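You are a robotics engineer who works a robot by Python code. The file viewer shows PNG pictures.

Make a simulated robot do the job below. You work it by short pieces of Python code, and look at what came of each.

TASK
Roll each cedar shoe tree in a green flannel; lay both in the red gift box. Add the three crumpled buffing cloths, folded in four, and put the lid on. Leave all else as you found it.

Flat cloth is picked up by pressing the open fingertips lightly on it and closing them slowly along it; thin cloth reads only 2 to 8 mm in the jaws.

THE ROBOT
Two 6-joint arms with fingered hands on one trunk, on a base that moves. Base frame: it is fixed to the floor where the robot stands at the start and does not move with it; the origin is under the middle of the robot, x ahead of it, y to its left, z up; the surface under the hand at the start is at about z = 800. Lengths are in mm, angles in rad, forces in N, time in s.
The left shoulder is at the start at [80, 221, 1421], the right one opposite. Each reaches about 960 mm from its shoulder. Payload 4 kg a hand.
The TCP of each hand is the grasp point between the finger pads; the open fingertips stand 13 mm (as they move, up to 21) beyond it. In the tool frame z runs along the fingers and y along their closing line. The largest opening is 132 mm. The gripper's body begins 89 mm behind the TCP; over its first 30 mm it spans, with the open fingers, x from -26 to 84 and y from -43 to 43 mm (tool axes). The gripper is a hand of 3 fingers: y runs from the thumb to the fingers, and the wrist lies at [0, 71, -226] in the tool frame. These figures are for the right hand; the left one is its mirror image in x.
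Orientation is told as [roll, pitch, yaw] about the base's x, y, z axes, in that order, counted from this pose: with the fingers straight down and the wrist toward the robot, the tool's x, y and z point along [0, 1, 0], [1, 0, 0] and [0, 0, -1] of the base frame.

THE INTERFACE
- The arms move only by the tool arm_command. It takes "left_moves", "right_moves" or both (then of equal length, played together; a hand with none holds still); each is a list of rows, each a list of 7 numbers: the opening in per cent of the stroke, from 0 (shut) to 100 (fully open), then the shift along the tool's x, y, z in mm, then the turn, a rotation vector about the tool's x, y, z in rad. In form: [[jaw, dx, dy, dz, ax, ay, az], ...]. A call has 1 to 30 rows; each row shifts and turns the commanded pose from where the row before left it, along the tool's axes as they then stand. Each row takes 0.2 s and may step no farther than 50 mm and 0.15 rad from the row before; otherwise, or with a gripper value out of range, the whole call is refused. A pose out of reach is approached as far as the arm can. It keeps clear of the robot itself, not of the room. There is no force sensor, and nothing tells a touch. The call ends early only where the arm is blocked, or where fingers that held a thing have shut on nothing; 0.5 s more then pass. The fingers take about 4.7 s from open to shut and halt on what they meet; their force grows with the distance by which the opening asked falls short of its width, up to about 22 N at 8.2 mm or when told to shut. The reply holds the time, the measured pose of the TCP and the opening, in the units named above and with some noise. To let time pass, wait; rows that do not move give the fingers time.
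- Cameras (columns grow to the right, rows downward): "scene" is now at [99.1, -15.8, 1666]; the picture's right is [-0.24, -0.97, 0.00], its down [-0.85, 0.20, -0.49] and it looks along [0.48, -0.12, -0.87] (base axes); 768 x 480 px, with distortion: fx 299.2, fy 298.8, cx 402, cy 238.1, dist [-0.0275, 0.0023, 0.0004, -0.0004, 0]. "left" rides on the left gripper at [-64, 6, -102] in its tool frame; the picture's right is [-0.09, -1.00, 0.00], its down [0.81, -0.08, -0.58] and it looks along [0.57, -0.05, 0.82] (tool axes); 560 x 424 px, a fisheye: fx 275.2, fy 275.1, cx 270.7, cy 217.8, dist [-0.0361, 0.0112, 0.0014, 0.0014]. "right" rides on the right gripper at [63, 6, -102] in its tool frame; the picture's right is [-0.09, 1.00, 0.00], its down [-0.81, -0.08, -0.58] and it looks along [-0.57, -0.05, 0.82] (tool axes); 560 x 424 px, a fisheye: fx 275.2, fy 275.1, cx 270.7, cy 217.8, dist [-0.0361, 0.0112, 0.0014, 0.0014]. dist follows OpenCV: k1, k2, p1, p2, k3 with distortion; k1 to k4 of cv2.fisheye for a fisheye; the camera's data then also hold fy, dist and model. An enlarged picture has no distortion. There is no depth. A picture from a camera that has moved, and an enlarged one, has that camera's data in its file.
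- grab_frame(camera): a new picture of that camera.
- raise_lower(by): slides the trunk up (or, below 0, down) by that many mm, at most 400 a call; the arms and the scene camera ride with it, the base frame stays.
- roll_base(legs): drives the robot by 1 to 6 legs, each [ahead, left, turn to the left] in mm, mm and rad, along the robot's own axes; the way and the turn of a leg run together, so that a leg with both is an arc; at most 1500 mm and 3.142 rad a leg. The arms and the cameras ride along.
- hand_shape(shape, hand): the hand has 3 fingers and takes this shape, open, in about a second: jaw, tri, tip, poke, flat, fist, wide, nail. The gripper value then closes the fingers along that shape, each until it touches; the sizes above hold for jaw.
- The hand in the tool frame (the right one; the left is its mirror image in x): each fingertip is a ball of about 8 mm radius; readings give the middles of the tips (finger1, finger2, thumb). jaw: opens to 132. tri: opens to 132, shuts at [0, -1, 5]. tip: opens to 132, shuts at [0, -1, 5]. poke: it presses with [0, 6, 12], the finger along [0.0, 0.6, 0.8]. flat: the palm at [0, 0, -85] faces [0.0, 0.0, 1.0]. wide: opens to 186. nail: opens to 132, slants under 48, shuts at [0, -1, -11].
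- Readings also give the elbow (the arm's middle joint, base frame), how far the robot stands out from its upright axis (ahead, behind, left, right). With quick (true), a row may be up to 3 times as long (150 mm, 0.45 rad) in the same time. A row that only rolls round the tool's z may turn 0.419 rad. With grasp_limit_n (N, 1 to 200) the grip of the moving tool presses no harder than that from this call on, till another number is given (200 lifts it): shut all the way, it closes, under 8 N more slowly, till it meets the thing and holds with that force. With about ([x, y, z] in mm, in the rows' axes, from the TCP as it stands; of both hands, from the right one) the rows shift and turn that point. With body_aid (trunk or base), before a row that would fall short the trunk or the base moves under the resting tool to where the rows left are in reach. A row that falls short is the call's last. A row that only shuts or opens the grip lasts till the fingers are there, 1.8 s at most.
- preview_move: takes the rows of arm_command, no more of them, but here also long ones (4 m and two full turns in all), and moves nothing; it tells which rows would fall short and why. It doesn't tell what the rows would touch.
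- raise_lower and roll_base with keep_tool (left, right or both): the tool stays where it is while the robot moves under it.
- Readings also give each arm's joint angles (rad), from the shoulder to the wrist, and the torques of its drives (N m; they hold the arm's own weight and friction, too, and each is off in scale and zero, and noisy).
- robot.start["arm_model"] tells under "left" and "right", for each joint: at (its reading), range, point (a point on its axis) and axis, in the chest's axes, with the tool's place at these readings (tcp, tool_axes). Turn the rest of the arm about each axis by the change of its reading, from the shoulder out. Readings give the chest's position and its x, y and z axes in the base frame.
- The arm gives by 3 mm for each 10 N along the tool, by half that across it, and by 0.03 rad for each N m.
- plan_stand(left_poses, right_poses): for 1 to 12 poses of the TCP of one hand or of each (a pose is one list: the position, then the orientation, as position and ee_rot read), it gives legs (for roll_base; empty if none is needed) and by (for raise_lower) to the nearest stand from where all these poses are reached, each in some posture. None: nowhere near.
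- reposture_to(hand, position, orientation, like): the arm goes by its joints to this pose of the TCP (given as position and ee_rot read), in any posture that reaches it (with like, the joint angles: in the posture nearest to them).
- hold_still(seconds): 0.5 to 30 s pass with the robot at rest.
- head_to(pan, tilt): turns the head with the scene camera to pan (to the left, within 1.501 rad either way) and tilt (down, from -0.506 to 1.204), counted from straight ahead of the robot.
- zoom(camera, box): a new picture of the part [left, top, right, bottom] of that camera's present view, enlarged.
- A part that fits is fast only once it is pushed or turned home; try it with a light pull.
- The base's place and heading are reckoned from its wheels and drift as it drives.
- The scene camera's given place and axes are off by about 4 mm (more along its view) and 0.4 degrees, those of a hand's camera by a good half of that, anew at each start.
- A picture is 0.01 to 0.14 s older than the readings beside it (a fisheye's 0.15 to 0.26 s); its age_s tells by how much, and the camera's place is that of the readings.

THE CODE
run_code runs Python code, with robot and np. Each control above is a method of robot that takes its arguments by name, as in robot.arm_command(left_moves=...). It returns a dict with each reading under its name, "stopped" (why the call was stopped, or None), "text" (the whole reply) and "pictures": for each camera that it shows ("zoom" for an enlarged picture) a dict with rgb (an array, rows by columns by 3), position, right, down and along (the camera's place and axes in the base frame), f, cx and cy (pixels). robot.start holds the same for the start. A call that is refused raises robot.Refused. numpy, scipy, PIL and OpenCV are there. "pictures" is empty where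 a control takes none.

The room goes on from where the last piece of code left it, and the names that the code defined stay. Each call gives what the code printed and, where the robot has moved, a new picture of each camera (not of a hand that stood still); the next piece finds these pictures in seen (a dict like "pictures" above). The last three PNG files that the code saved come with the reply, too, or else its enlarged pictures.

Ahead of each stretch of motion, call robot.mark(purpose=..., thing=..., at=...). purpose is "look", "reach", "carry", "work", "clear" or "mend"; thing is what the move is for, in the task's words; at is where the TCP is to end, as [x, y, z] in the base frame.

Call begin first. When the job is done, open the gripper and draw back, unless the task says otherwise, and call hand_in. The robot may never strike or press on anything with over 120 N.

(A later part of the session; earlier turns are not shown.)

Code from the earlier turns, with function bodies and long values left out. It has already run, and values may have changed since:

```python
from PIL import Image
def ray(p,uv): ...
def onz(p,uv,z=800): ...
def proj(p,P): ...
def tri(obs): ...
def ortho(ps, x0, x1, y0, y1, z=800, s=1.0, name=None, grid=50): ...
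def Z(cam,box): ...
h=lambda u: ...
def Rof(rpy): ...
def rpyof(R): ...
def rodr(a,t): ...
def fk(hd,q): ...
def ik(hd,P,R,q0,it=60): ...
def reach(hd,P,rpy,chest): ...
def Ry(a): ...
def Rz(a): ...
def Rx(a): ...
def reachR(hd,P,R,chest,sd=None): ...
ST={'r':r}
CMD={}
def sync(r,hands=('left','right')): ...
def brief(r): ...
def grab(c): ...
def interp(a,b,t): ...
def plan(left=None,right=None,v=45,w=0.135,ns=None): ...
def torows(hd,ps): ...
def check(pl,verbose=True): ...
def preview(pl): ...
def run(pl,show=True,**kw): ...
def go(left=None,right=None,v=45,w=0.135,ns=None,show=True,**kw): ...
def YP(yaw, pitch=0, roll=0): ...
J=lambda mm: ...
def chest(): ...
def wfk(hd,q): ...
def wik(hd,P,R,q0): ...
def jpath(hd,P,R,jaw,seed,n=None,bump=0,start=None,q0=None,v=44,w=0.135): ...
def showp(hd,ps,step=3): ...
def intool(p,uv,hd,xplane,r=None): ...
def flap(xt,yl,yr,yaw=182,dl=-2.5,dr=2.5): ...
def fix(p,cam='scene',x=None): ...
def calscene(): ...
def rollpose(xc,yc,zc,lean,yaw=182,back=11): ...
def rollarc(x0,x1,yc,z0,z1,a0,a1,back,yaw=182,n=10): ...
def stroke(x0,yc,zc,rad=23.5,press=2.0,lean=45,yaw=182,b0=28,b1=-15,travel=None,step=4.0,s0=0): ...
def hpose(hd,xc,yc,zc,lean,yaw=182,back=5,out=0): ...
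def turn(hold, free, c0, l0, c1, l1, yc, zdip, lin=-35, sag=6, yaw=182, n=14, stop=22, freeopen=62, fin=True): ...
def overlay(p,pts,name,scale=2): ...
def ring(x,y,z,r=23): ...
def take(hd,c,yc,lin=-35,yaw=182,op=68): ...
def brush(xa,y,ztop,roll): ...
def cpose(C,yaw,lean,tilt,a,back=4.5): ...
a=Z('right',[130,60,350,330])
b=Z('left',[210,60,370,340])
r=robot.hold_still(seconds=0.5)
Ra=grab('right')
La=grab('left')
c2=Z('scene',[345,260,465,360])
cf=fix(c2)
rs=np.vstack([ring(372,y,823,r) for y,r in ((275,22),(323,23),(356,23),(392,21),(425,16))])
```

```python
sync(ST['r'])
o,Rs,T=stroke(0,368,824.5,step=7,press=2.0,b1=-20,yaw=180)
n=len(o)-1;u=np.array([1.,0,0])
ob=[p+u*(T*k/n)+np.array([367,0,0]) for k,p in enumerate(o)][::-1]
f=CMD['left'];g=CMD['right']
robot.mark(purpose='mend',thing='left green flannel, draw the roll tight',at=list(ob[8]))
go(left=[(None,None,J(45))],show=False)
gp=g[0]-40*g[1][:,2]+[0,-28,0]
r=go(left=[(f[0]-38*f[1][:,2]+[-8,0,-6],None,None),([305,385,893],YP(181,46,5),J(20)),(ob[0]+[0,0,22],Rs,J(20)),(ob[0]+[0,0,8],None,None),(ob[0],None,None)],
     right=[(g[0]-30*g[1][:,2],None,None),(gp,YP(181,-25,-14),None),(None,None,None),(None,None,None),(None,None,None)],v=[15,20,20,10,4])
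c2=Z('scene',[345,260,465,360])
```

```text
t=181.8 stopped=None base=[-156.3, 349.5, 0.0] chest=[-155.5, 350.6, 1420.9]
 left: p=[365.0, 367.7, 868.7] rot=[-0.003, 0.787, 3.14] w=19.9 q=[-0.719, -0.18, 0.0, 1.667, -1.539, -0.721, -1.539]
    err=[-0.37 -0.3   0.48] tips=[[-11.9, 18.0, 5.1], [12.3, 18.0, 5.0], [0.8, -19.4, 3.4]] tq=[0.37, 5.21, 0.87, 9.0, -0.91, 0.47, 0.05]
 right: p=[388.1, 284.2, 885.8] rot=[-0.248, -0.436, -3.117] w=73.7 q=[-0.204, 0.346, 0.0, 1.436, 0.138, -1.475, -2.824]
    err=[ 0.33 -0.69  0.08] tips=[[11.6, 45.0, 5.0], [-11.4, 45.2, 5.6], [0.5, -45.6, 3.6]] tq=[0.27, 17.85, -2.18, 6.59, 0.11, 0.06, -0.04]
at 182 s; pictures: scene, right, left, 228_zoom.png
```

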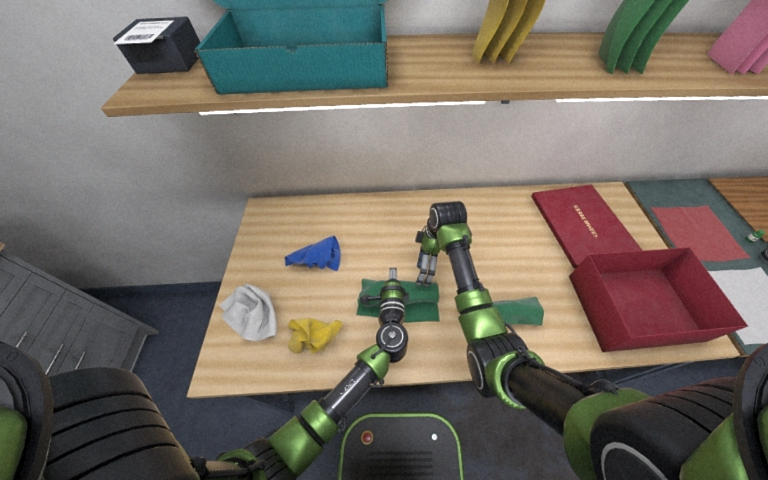

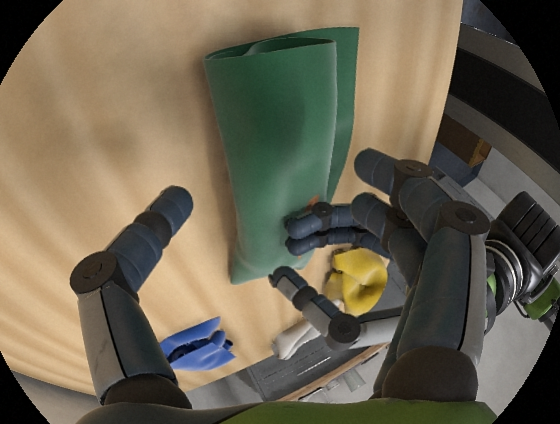

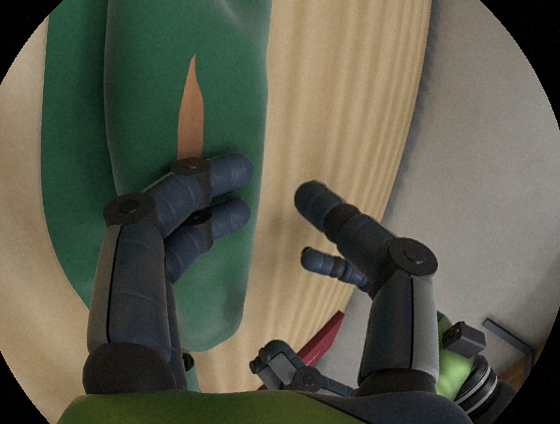

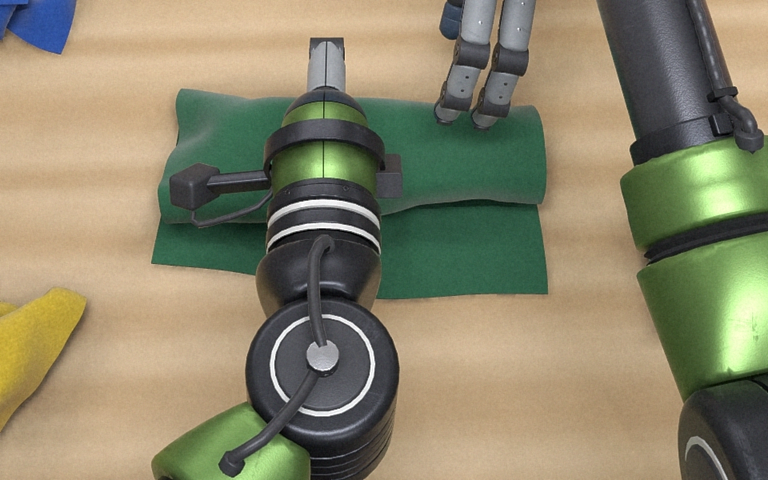

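```python
La=grab('left');Ra=grab('right')
print('sole edge',onz(La,[(193,57),(190,150)],842),onz(Ra,(313,200),842))
r=go(left=[(p+[0,0,-1],None,None) for p in ob[1:8]])
c2=Z('scene',[345,260,465,360]);ortho([fix(c2)],230,460,180,540,z=822,s=2.5,name='o1.png');
```

```text
sole edge [[341.77 427.74 842.  ]
 [340.58 389.11 842.  ]] [334.73 346.56 842.  ]
t=183.8 stopped=None base=[-156.3, 349.5, 0.0] chest=[-155.3, 350.5, 1420.9]
 left: p=[411.4, 368.0, 866.3] rot=[-0.002, 0.787, 3.142] w=19.9 q=[-0.628, -0.084, 0.0, 1.567, -1.548, -0.632, -1.539]
    err=[0.09 0.   0.14] tips=[[-11.9, 18.0, 5.1], [12.3, 18.0, 5.0], [0.8, -19.4, 3.4]] tq=[-0.16, 6.38, 0.87, 9.81, -0.64, 0.34, -0.04]
 right: p=[388.1, 284.2, 885.8] rot=[-0.248, -0.436, -3.117] w=73.7 q=[-0.204, 0.344, 0.0, 1.436, 0.138, -1.477, -2.822]
    err=[ 0.33 -0.69  0.08] tips=[[11.6, 45.0, 5.0], [-11.4, 45.2, 5.6], [0.5, -45.6, 3.6]] tq=[-0.47, 17.67, -1.8, 6.23, 0.06, 0.16, -0.16]
at 184 s; pictures: scene, left, o1.png
```

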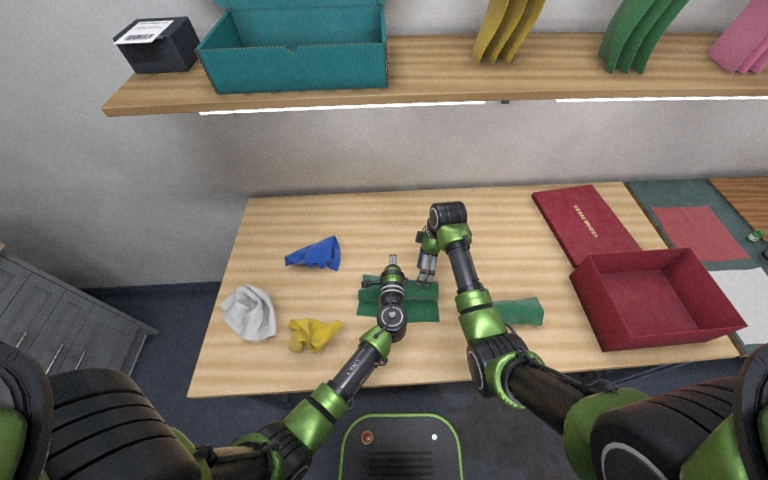

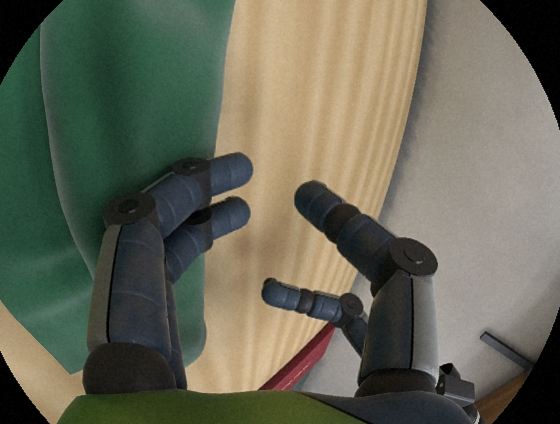

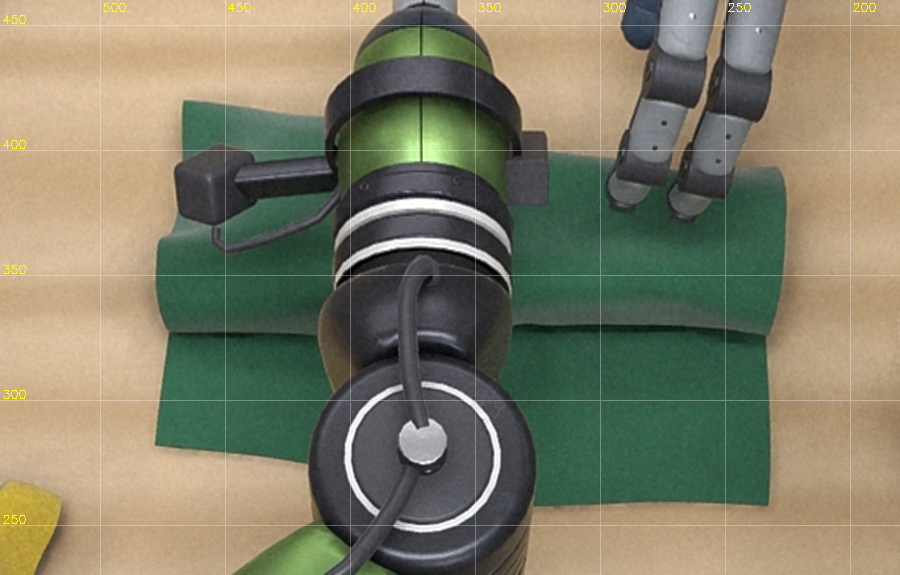

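```python
A=19;YC=356;YW=180
sync(ST['r'])
P0,R=hpose('right',361,YC,821.5,-8,yaw=YW)
robot.mark(purpose='reach',thing='left shoe tree in its flannel',at=list(P0))
r=go(left=[([410,385,895],YP(181,35,6),J(40)),([400,440,910],YP(183,5,11),J(60)),([395,445,910],YP(183,-10,12),J(70)),(None,None,None)],
     right=[(None,None,None),([378,300,892],YP(180,-15,-13),J(78)),(P0-50*R[:,2],R,J(78)),(P0-30*R[:,2],R,J(78))],v=[25,30,25,12],show=False)
Ra=grab('right');overlay(Ra,np.vstack([ring(361,y,823,r) for y,r in ((275,22),(337,24),(392,22),(425,16))]),'a.png')
```

```text
at 186 s; pictures: scene, right, left, a.png
```

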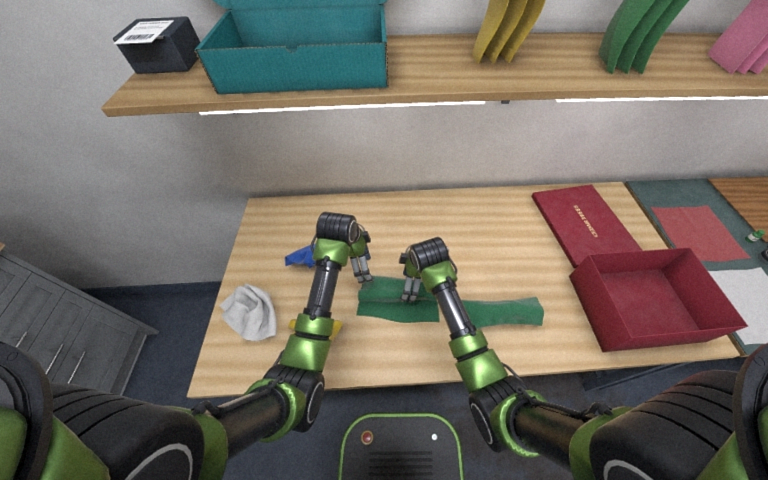

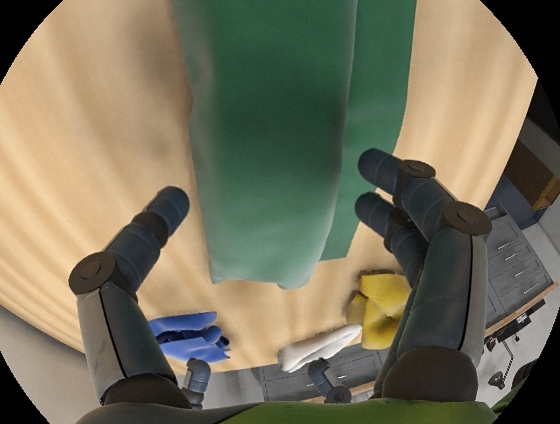

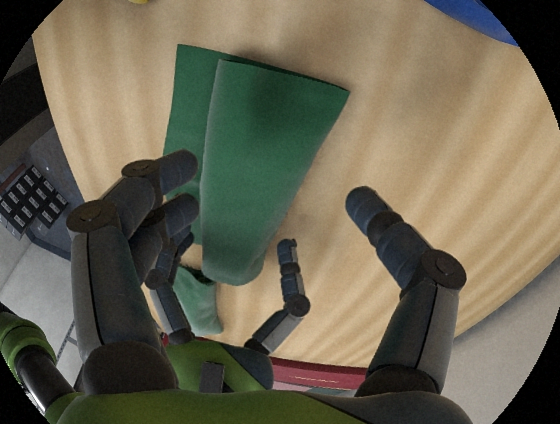

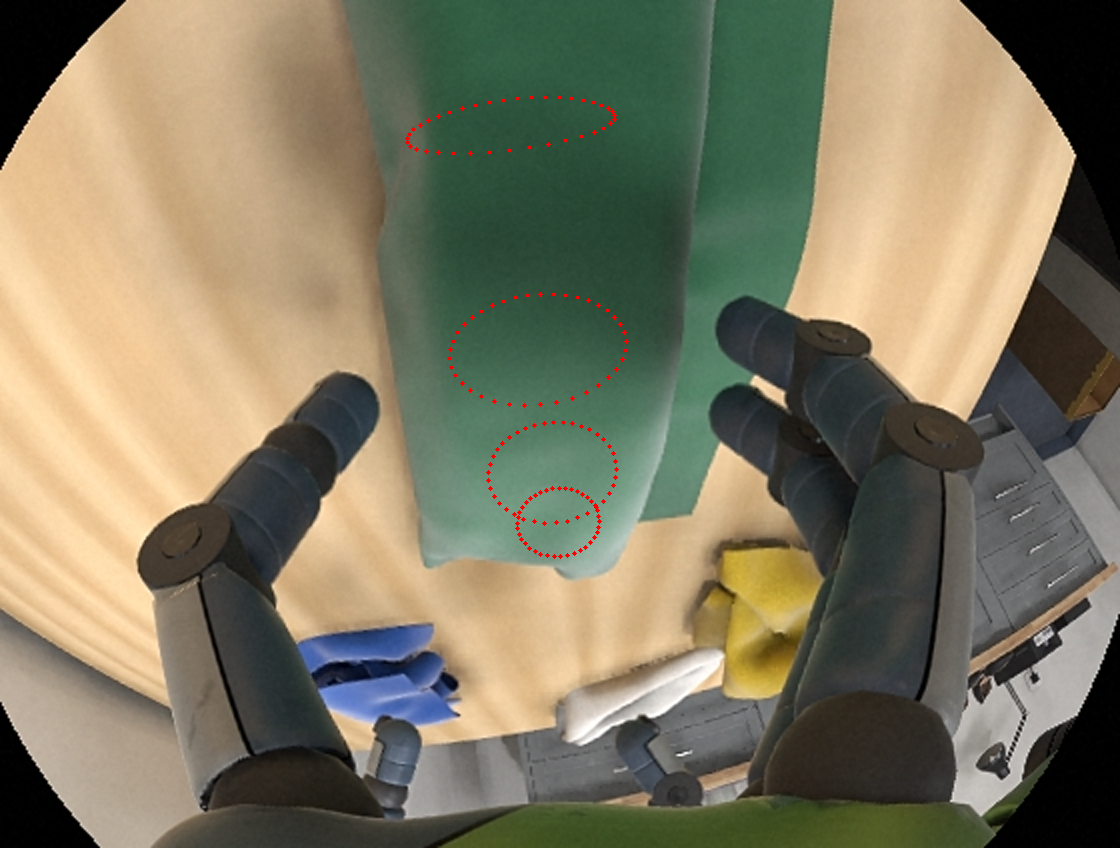

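```python
P0,R=hpose('right',359,YC,821.5,-8,yaw=YW)
r=go(right=[(P0-24*R[:,2],R,J(68)),(P0,R,J(66))],v=[6,8],ns=[2,0],show=False)
r=go(right=[(None,None,J(28))],grasp_limit_n=16)
```

```text
t=188.6 stopped=None base=[-156.4, 349.5, 0.0] chest=[-155.3, 350.8, 1420.9]
 left: p=[394.9, 444.8, 910.0] rot=[0.206, -0.178, -3.088] w=69.8 q=[-0.182, 0.195, 0.0, 1.723, 0.033, -1.365, -2.81]
    err=[-0.1 -0.2  0. ] tips=[[-11.9, 42.9, 5.2], [11.7, 43.5, 5.1], [-0.2, -44.3, 3.5]] tq=[0.15, 10.84, 1.07, 8.79, -0.01, 0.74, 0.06]
 right: p=[359.2, 336.2, 826.4] rot=[-0.227, -0.143, -3.14] w=48.0 q=[-0.377, 0.12, 0.0, 1.566, -0.037, -1.094, -2.667]
    err=[-0.48  0.32  0.08] tips=[[12.7, 32.2, 5.1], [-11.3, 34.1, 5.9], [0.0, -33.2, 3.7]] tq=[0.22, 14.23, -2.56, 6.25, -0.07, 0.54, -0.08]
at 189 s; pictures: scene, right
```

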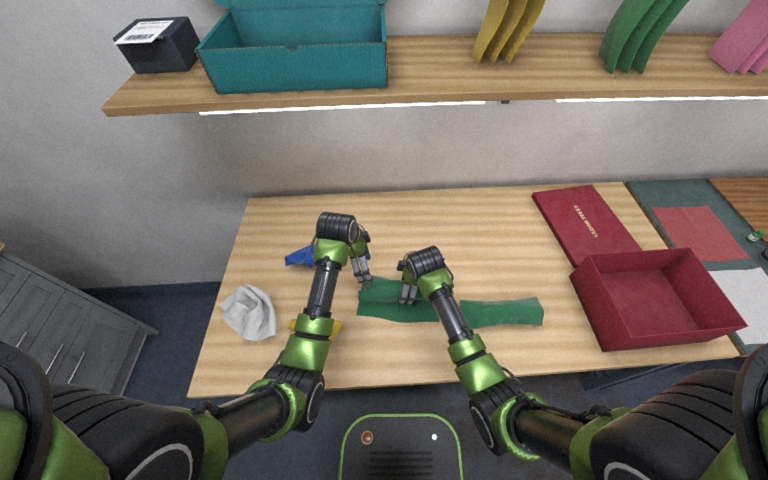

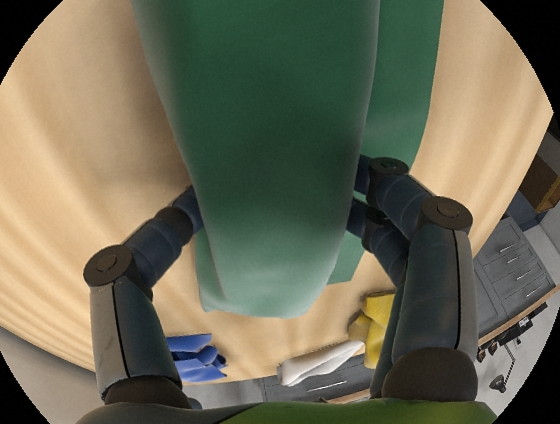

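```python
robot.mark(purpose='work',thing='roll the left shoe tree in its flannel',at=[365,337,843])
H=[(*hpose('right',x,YC,z,l,yaw=YW),None) for x,z,l in [(362,825,4),(366,829,18),(368,834,33),(368,840,48)]]
Pl,Rl=hpose('left',367,YC+2,840,-33,yaw=YW,back=32)
F=[([400,438,910],YP(182,-18,12),None),([408,425,908],YP(181,-26,13),J(74)),(Pl-25*Rl[:,2]+[0,14,0],Rl,None),(Pl,Rl,J(74))]
pl=plan(left=F,right=H,v=[12,15,15,10]);assert check(pl);r=run(pl)
c2=Z('scene',[345,260,465,360]);Image.fromarray(c2['rgb']).save('b.png')
overlay(grab('left'),np.vstack([ring(367,YC-19,841),ring(367,YC+21,840),ring(367,YC+70,838,17)]),'c.png')
```

```text
left 11 rows; least margin 0.19 (1, 6) max dq 0.09 end q [-0.25  0.45  0.    1.21  0.13 -1.48 -2.75] highest joint near shelf 1119
right 11 rows; least margin 0.36 (0, 6) max dq 0.27 end q [-0.59 -0.22  0.    1.58 -1.97 -0.45 -0.97] highest joint near shelf 0
t=191.4 stopped=None base=[-156.3, 349.5, 0.0] chest=[-155.4, 350.3, 1420.9]
 left: p=[383.6, 383.8, 866.3] rot=[0.223, -0.576, -3.14] w=73.7 q=[-0.255, 0.436, 0.0, 1.225, 0.131, -1.487, -2.749]
    err=[-0.38 -0.4   0.15] tips=[[-12.7, 43.3, 5.1], [11.6, 43.8, 4.9], [0.1, -46.2, 3.8]] tq=[0.01, 13.79, 0.93, 9.11, 0.17, 0.5, 0.09]
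 right: p=[363.7, 336.5, 842.8] rot=[-0.222, 0.836, -3.136] w=48.4 q=[-0.6, -0.229, 0.0, 1.588, -1.962, -0.459, -0.983]
    err=[-0.68  0.62 -0.46] tips=[[12.7, 32.2, 5.1], [-12.3, 34.9, 5.9], [-1.0, -31.7, 4.5]] tq=[0.31, 7.34, -2.25, 7.63, -0.5, -0.44, -0.07]
at 191 s; pictures: scene, right, left, b.png, c.png
```

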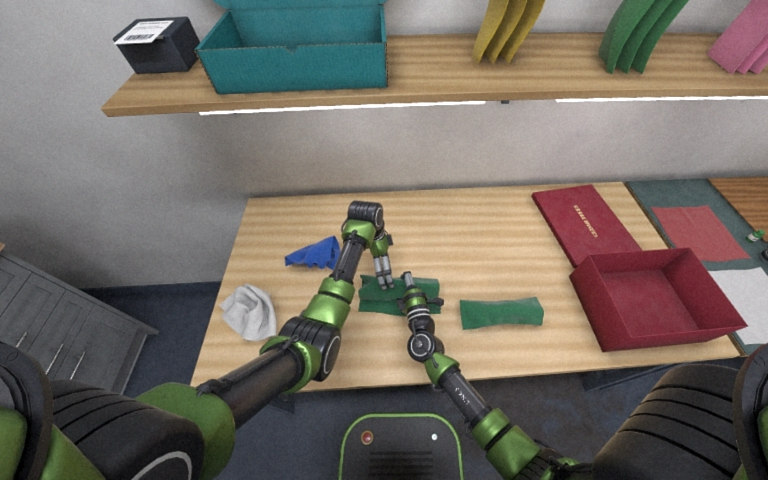

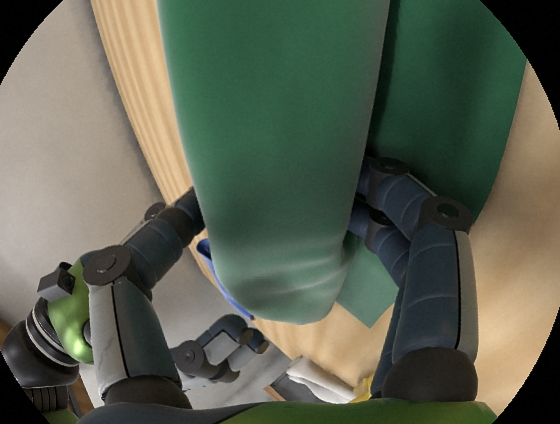

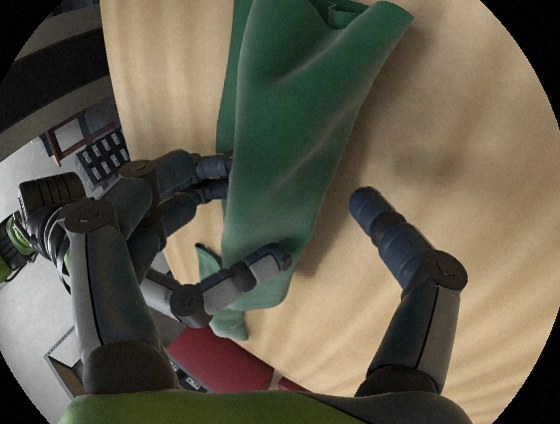

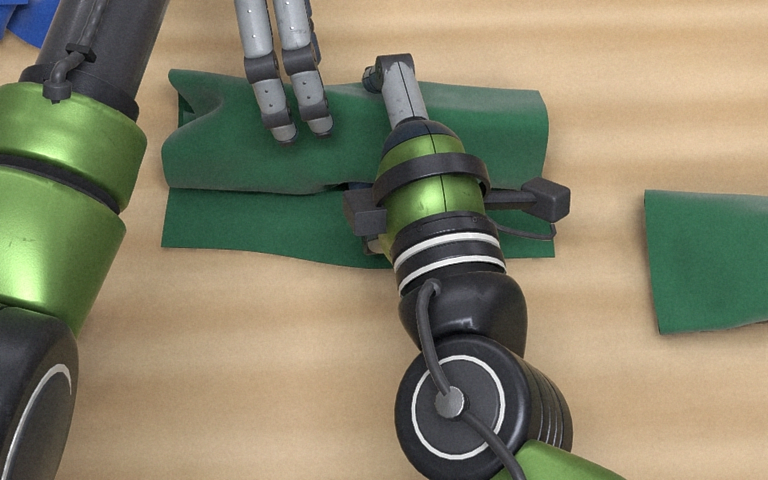

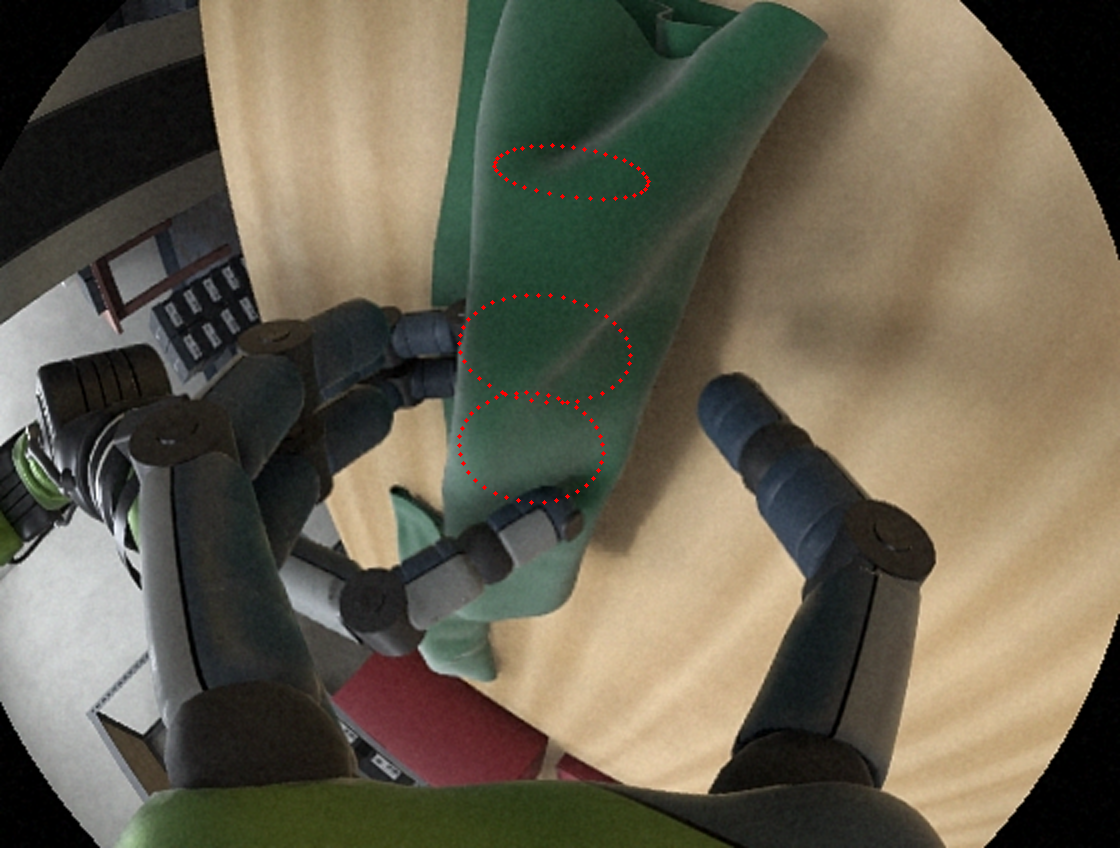

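```python
def take(hd,c,yc,lin=-33,yaw=180,op=68,back=2.5,lim=16):
    P0,R=hpose(hd,c[0],yc,c[1],lin,yaw,back=back)
    go(**{hd:[(P0,R,J(op))]},v=9,show=False)
    r=go(**{hd:[(None,None,J(25))]},grasp_limit_n=lim,show=False)
    print('widths',r['left_width'],r['right_width'],'err',np.array(r[hd+'_position'])-CMD[hd][0])
    return r
def turn(hold,free,c0,l0,c1,l1,yc,zdip,lin=-33,sag=3,yaw=180,n=14,stop=28,freeopen=63,back=2.5):
    f=CMD[free];s=1 if free=='left' else -1
    go(**{free:[(None,None,J(freeopen))]},show=False)
    H=[(None,None,None)];F=[(f[0]-28*f[1][:,2]+[0,s*8,0],None,J(freeopen+6))]
    Rl=YP(yaw,l1);cin=np.array([c1[0],yc,c1[1]])+sag*Rl[:,2]
    for i in range(1,n+1):
        t=i/n;l=l0+(l1-l0)*t;x=c0[0]+(c1[0]-c0[0])*t
        z=zdip+((c0[1]-zdip)*(l/l0)**2 if l<0 else (c1[1]-zdip)*(l/l1)**2)
        H.append((*hpose(hold,x,yc,z,l,yaw,back=back),None))
        cx=x+(cin[0]-c1[0])*t;cz=z+(cin[2]-c1[1])*t
        F.append((*hpose(free,cx,yc,cz,48+(lin-48)*t,yaw,back=4.5+28+(stop-28)*t+10*np.sin(np.pi*t),out=8*(1-t)+32*np.sin(np.pi*t)),J(74)))
    pl=plan(**{hold:H,free:F},v=15);assert check(pl,False);run(pl);return cin
r=take('left',(368,839),YC+2)
Lg=grab('left');Image.fromarray(Lg['rgb']).save('a.png')
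if r['left_width']>38:
    cin=turn('left','right',(368,839),-33,(342,842),48,YC+2,828)
    c2=Z('scene',[345,260,465,360]);Image.fromarray(c2['rgb']).save('b.png')
    overlay(grab('right'),np.vstack([ring(342,YC+21,842,21),ring(cin[0],YC-17,cin[2]),ring(349,YC-73,837)]),'c.png')
```

```text
widths 37.1 48.4 err [-0.13 -0.76  0.86]
at 194 s; pictures: scene, left, a.png
```

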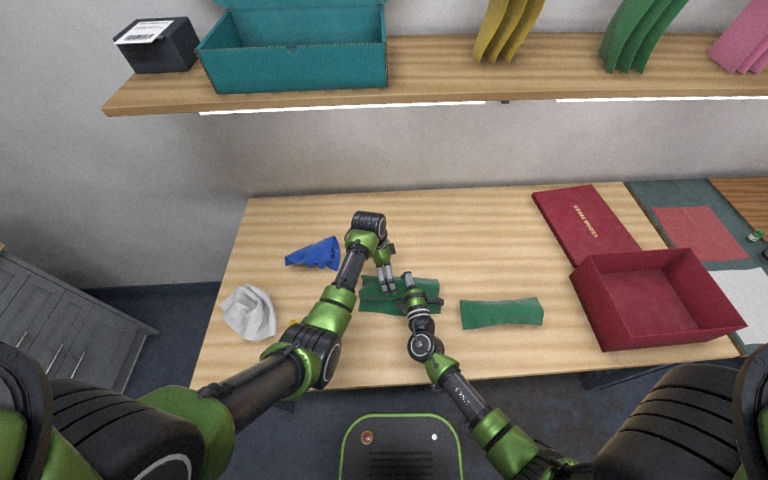

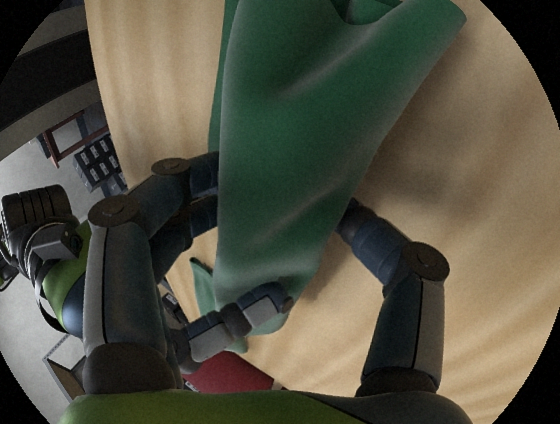

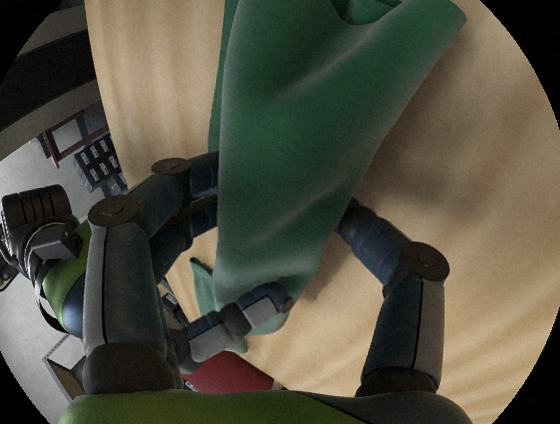

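```python
cin=turn('left','right',(368,839),-33,(342,842),48,YC+2,828)
c2=Z('scene',[345,260,465,360]);Image.fromarray(c2['rgb']).save('b.png')
overlay(grab('right'),np.vstack([ring(342,YC+21,842,21),ring(cin[0],YC-17,cin[2]),ring(349,YC-73,837)]),'c.png')
```

```text
t=200.8 stopped=None base=[-156.3, 349.5, 0.0] chest=[-155.5, 351.1, 1420.9]
 left: p=[339.8, 377.4, 844.0] rot=[0.234, 0.832, -3.14] w=36.7 q=[-0.602, -0.304, 0.0, 1.653, -1.97, -0.468, -0.962]
    err=[-0.39 -0.16  0.37] tips=[[-12.2, 27.3, 6.1], [12.0, 29.1, 5.9], [-1.0, -27.0, 4.2]] tq=[-0.17, 3.01, 0.98, 9.66, -0.64, -0.09, 0.11]
 right: p=[361.3, 332.4, 866.5] rot=[-0.229, -0.579, 3.138] w=72.9 q=[-0.298, 0.389, 0.0, 1.299, 0.129, -1.508, -2.704]
    err=[-0.18  0.71 -0.05] tips=[[11.7, 45.3, 5.0], [-11.7, 45.0, 4.9], [-0.1, -46.2, 4.7]] tq=[0.27, 18.77, -2.25, 6.37, 0.21, 0.05, -0.19]
at 201 s; pictures: scene, right, left, b.png, c.png
```

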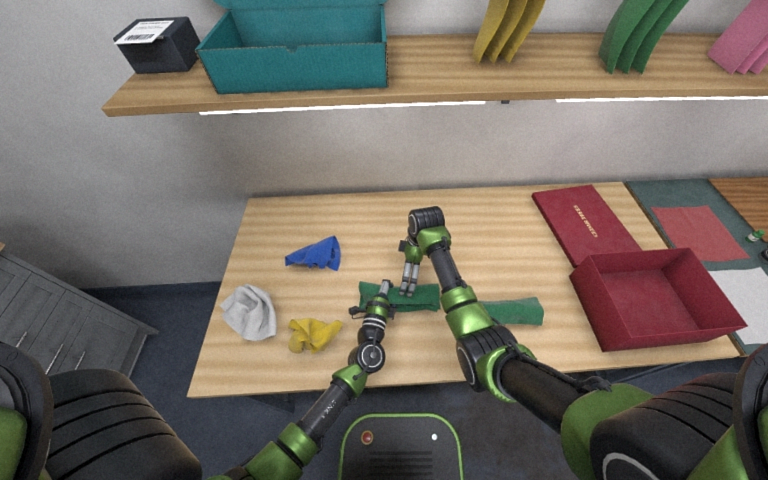

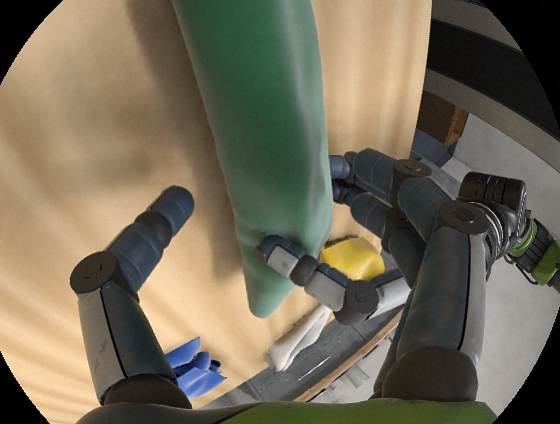

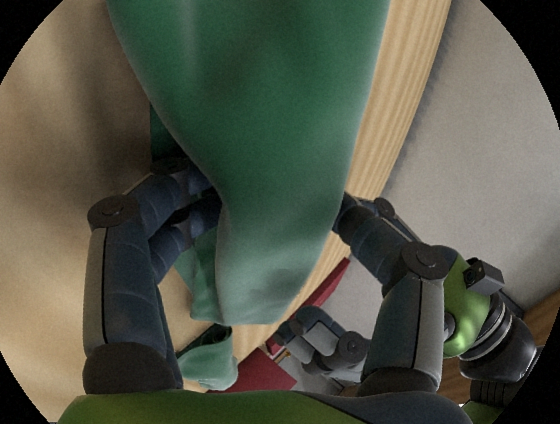

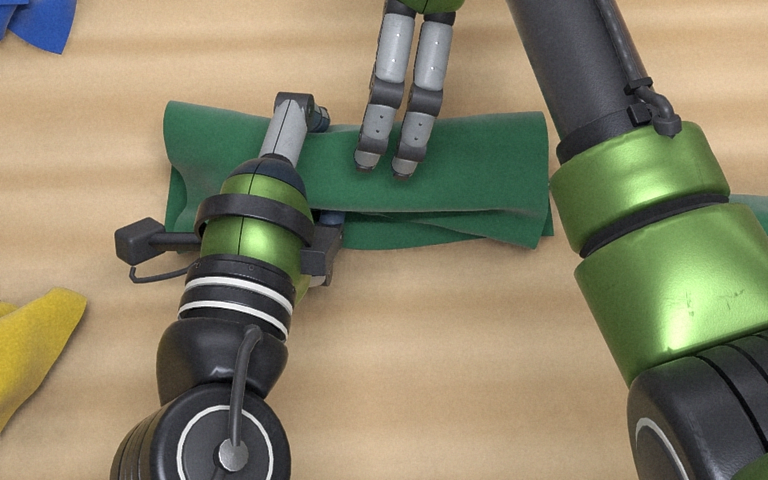

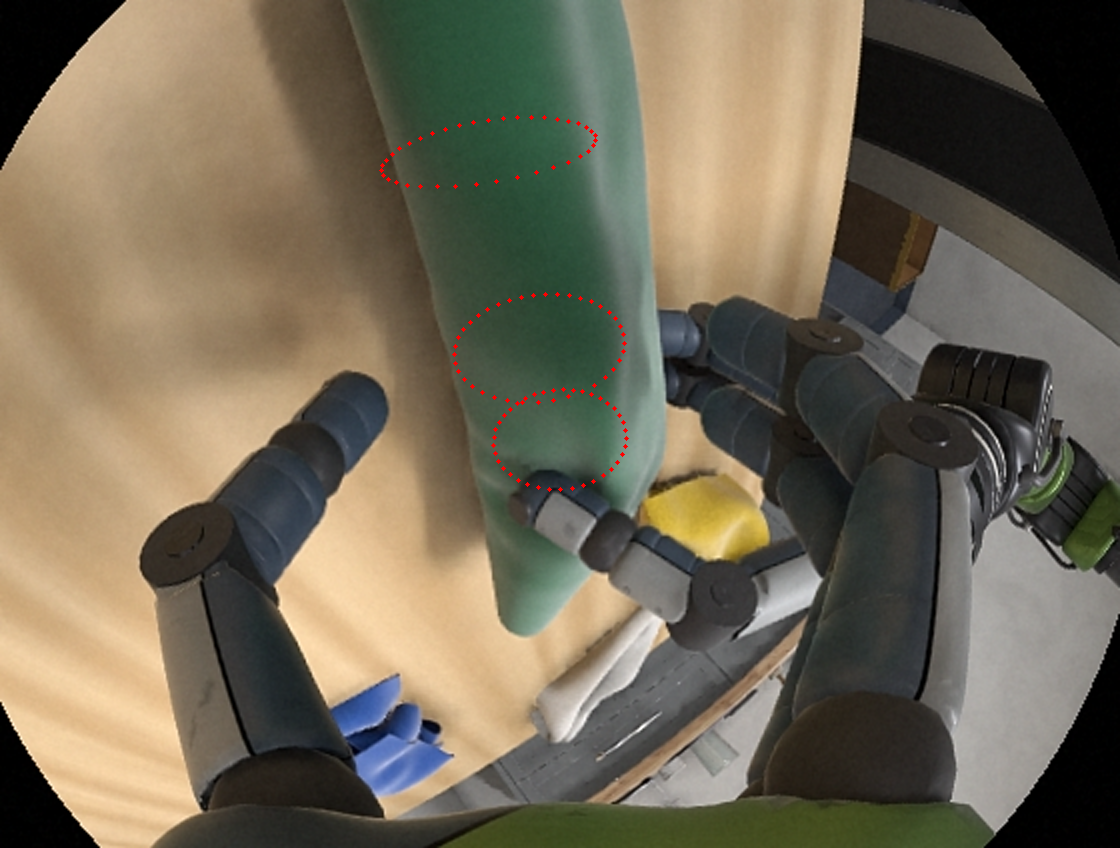

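```python
r=take('right',(342,842),YC+1,lin=-33,back=0.5,op=70)
if r['right_width']>44:
    robot.mark(purpose='work',thing='roll the left shoe tree in its flannel',at=[322,338,828])
    f=CMD['left']
    go(left=[(None,None,J(58))],show=False)
    H=[(None,None,None)]+[(*hpose('right',x,YC+1,z,l,yaw=180,back=0.5),None) for x,z,l in [(336,835,-20),(329,829,-4),(321,828,12)]]
    F=[(f[0]-35*f[1][:,2]+[0,10,0],None,J(66)),([305,440,895],YP(184,42,13),None),([305,510,910],YP(190,30,8),J(50)),([310,555,915],YP(196,18,0),J(40))]
    r=go(left=F,right=H,v=[15,30,30,30],ns=[0,3,3,3])
    c2=Z('scene',[345,260,465,360])
```

```text
widths 37.4 49.1 err [ 2.23 -0.19  1.29]
t=211.2 stopped=None base=[-156.4, 349.5, 0.0] chest=[-157.1, 350.9, 1420.9]
 left: p=[309.9, 554.6, 915.6] rot=[0.003, 0.312, -2.859] w=40.6 q=[-0.204, -0.312, 0.0, 2.157, -0.506, -0.956, -2.553]
    err=[-0.1 -0.4  0.6] tips=[[-11.5, 27.9, 5.0], [12.5, 28.3, 4.9], [0.1, -29.7, 3.7]] tq=[0.05, 2.61, 1.05, 9.27, -0.52, 0.97, 0.04]
 right: p=[320.7, 338.5, 828.4] rot=[-0.227, 0.204, 3.14] w=49.5 q=[-0.511, -0.147, 0.0, 1.785, -0.34, -0.763, -2.433]
    err=[-0.2   0.61 -0.08] tips=[[12.0, 32.3, 4.0], [-11.7, 32.1, 4.7], [-0.1, -34.7, 3.9]] tq=[-0.22, 7.85, -2.9, 6.57, -0.11, 0.24, -0.22]
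at 211 s; pictures: scene, right, left, 258_zoom.png
```

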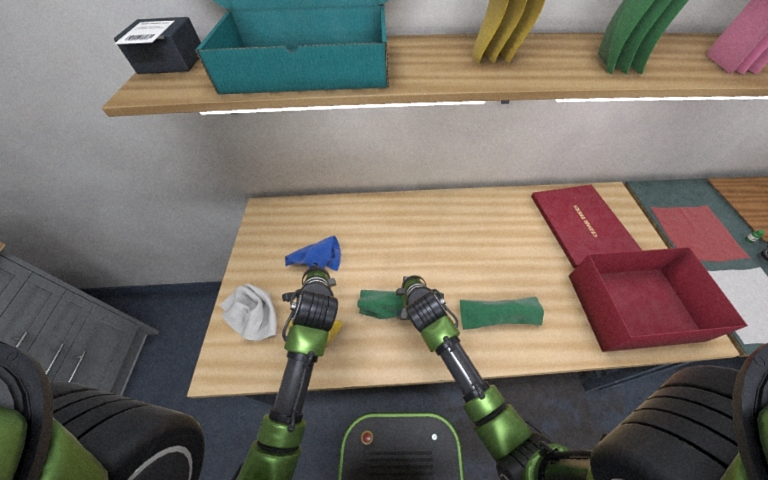

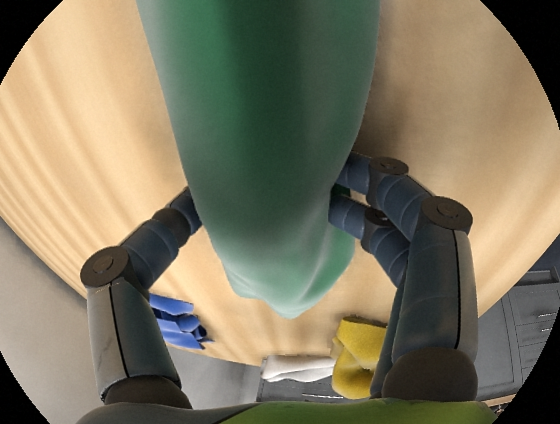

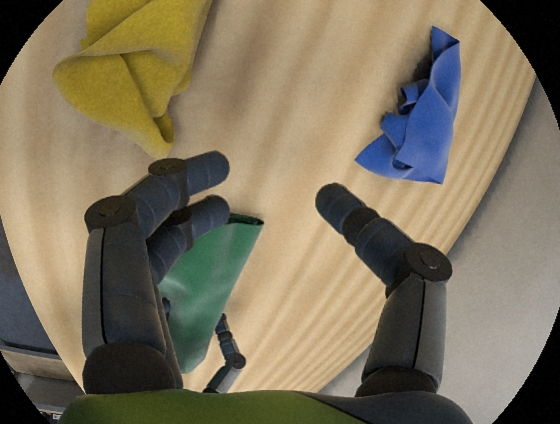

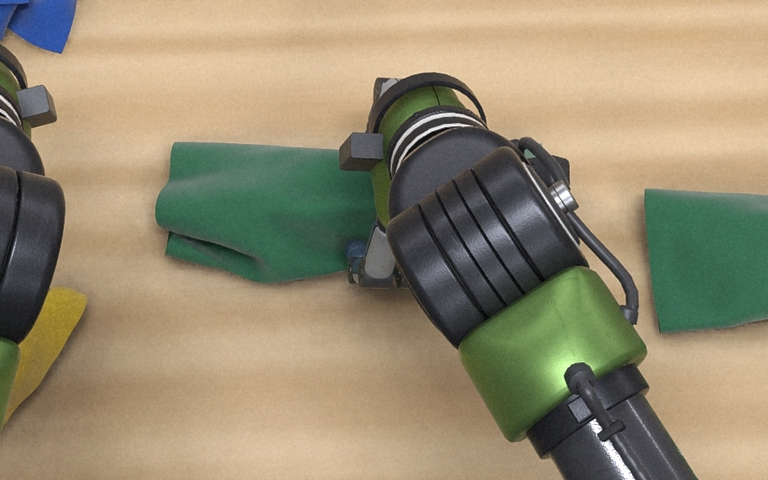

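```python
brief(ST['r'])
cb=Z('scene',[555,235,755,360]);cr=Z('scene',[445,280,560,345])
cbf=fix(cb)
Image.fromarray(cr['rgb']).save('a.png')
ortho([fix(cr)],200,380,-130,230,z=825,s=2.5,name='o1.png')
ortho([cbf],120,500,-600,-150,z=932,s=2,name='o2.png')
for by in (-300,-325,-350):
  for cz in (1421,1380):
    ch=np.array([-155,by,cz]);o=[]
    for P,R in (([290,45,824],YP(182,5,-15)),([385,-394,830],YP(184.5,15,-13)),([330,-394,1010],YP(184.5,12,-13)),([320,-375,830],YP(184.5,5,-15))):
        q,e=ik('right',np.array(P,float)-ch,R,[-0.5,0.2,0,1.4,-0.2,-0.9,-2.5],it=150);o.append((round(float(e),1),q[[3,6]].round(2).tolist()))
    print(by,cz,o)
```

```text
t=211.2 stopped=None base=[-156.4, 349.5, 0.0] chest=[-157.1, 350.9, 1420.9]
 left: p=[309.9, 554.6, 915.6] rot=[0.003, 0.312, -2.859] w=40.6 q=[-0.204, -0.312, 0.0, 2.157, -0.506, -0.956, -2.553]
    err=[-0.1 -0.4  0.6] tips=[[-11.5, 27.9, 5.0], [12.5, 28.3, 4.9], [0.1, -29.7, 3.7]] tq=[0.05, 2.61, 1.05, 9.27, -0.52, 0.97, 0.04]
 right: p=[320.7, 338.5, 828.4] rot=[-0.227, 0.204, 3.14] w=49.5 q=[-0.511, -0.147, 0.0, 1.785, -0.34, -0.763, -2.433]
    err=[-0.2   0.61 -0.08] tips=[[12.0, 32.3, 4.0], [-11.7, 32.1, 4.7], [-0.1, -34.7, 3.9]] tq=[-0.22, 7.85, -2.9, 6.57, -0.11, 0.24, -0.22]
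-300 1421 [(0.2, [0.76, -1.69]), (7.5, [1.71, -3.0]), (0.0, [2.27, -2.93]), (0.1, [1.82, -2.92])]
-300 1380 [(0.0, [0.95, -1.81]), (2.5, [1.83, -3.0]), (0.1, [2.34, -2.92]), (0.1, [1.94, -2.9])]
-325 1421 [(0.1, [0.51, -1.56]), (0.0, [1.69, -2.92]), (0.0, [2.26, -2.86]), (0.0, [1.81, -2.82])]
-325 1380 [(0.2, [0.79, -1.74]), (0.1, [1.81, -2.91]), (0.1, [2.33, -2.86]), (0.0, [1.92, -2.81])]
-350 1421 [(19.7, [0.03, -1.25]), (0.0, [1.67, -2.81]), (0.0, [2.23, -2.79]), (0.0, [1.78, -2.73])]
-350 1380 [(0.0, [0.55, -1.62]), (0.0, [1.79, -2.82]), (0.0, [2.3, -2.8]), (0.0, [1.9, -2.73])]
at 214 s; pictures: a.png, o1.png, o2.png
```

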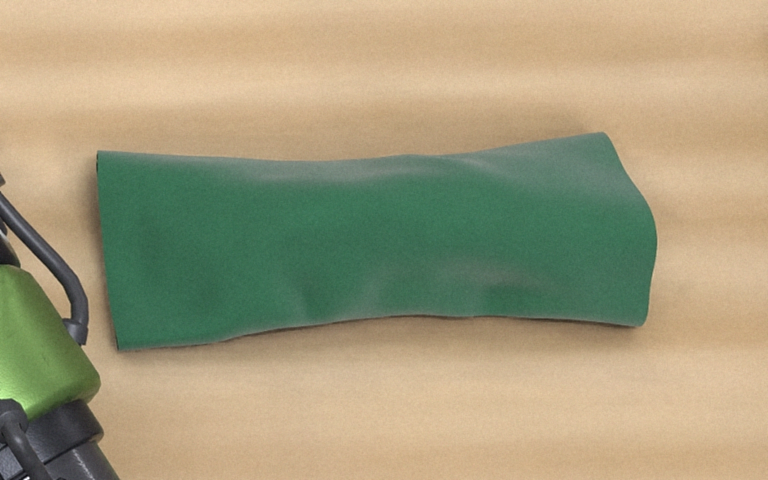

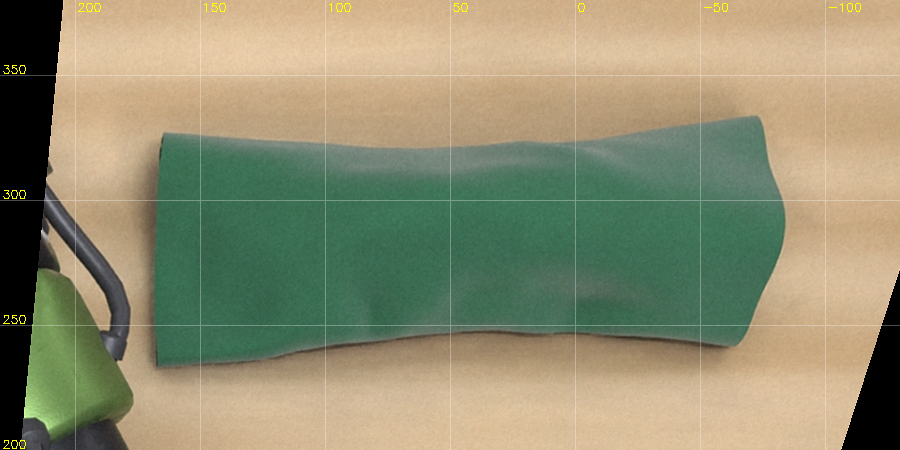

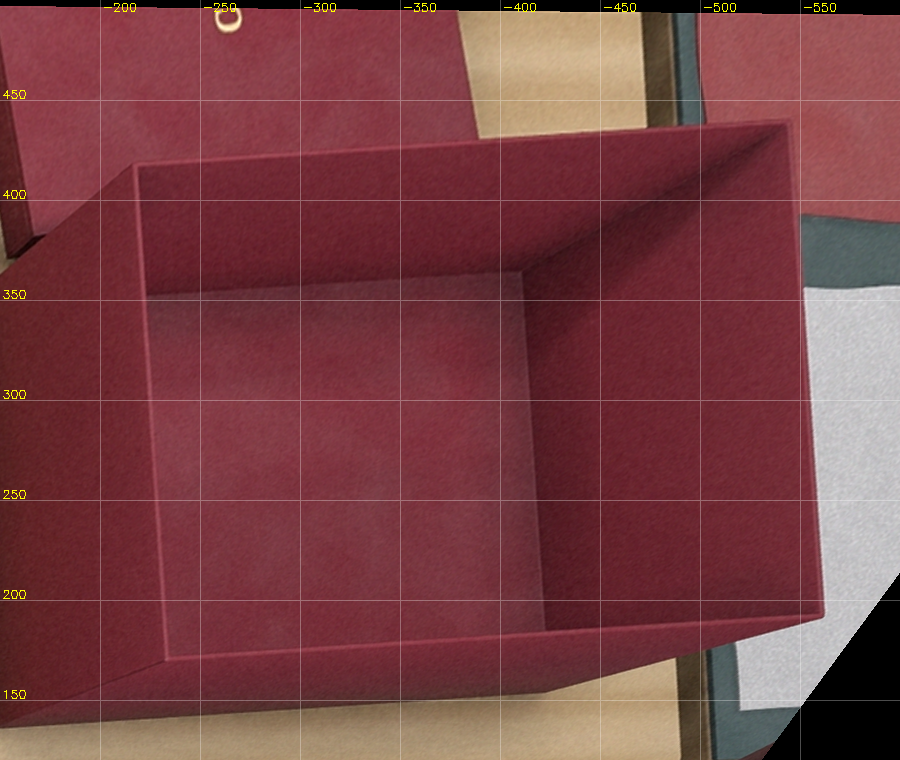

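```python
sync(ST['r'],['left'])
robot.mark(purpose='carry',thing='shoe tree rolled in its flannel, to the red gift box',at=[375,-400,832])
r=go(right=[([322,338,860],None,None),([335,315,940],None,None),([345,290,1015],YP(183.5,12,-13),None)],v=[16,35,35],show=False)
print(r['right_width'])
assert r['right_width']>44
r=robot.roll_base(legs=[[0,-682,0]]);sync(r);brief(r)
sc5=grab('scene');cb=Z('scene',[315,235,495,365]);cbf=fix(cb)
ortho([cbf],120,500,-600,-150,z=932,s=2,name='o2.png');Image.fromarray(cb['rgb']).save('a.png')
```

```text
49.9
t=238.0 stopped=None base=[-162.7, -327.1, -0.006] chest=[-161.7, -330.0, 1420.9]
 left: p=[306.2, -129.2, 915.9] rot=[0.003, 0.312, -2.868] w=40.6 q=[-0.204, -0.312, 0.0, 2.161, -0.506, -0.956, -2.553]
    err=[0. 0. 0.] tips=[[-11.5, 27.9, 5.0], [12.5, 28.3, 4.9], [0.1, -29.7, 3.7]] tq=[0.08, 2.91, 0.92, 9.37, -0.47, 0.94, 0.0]
 right: p=[339.7, -393.6, 1013.9] rot=[-0.229, 0.206, -3.087] w=49.9 q=[-0.323, -0.023, 0.0, 2.22, -0.033, -1.269, -2.829]
    err=[0. 0. 0.] tips=[[12.1, 33.1, 6.8], [-12.5, 32.8, 6.3], [0.6, -34.0, 3.9]] tq=[0.04, 11.02, -2.43, 6.89, -0.06, 0.84, -0.06]
at 238 s; pictures: scene, right, left, o2.png, a.png
```

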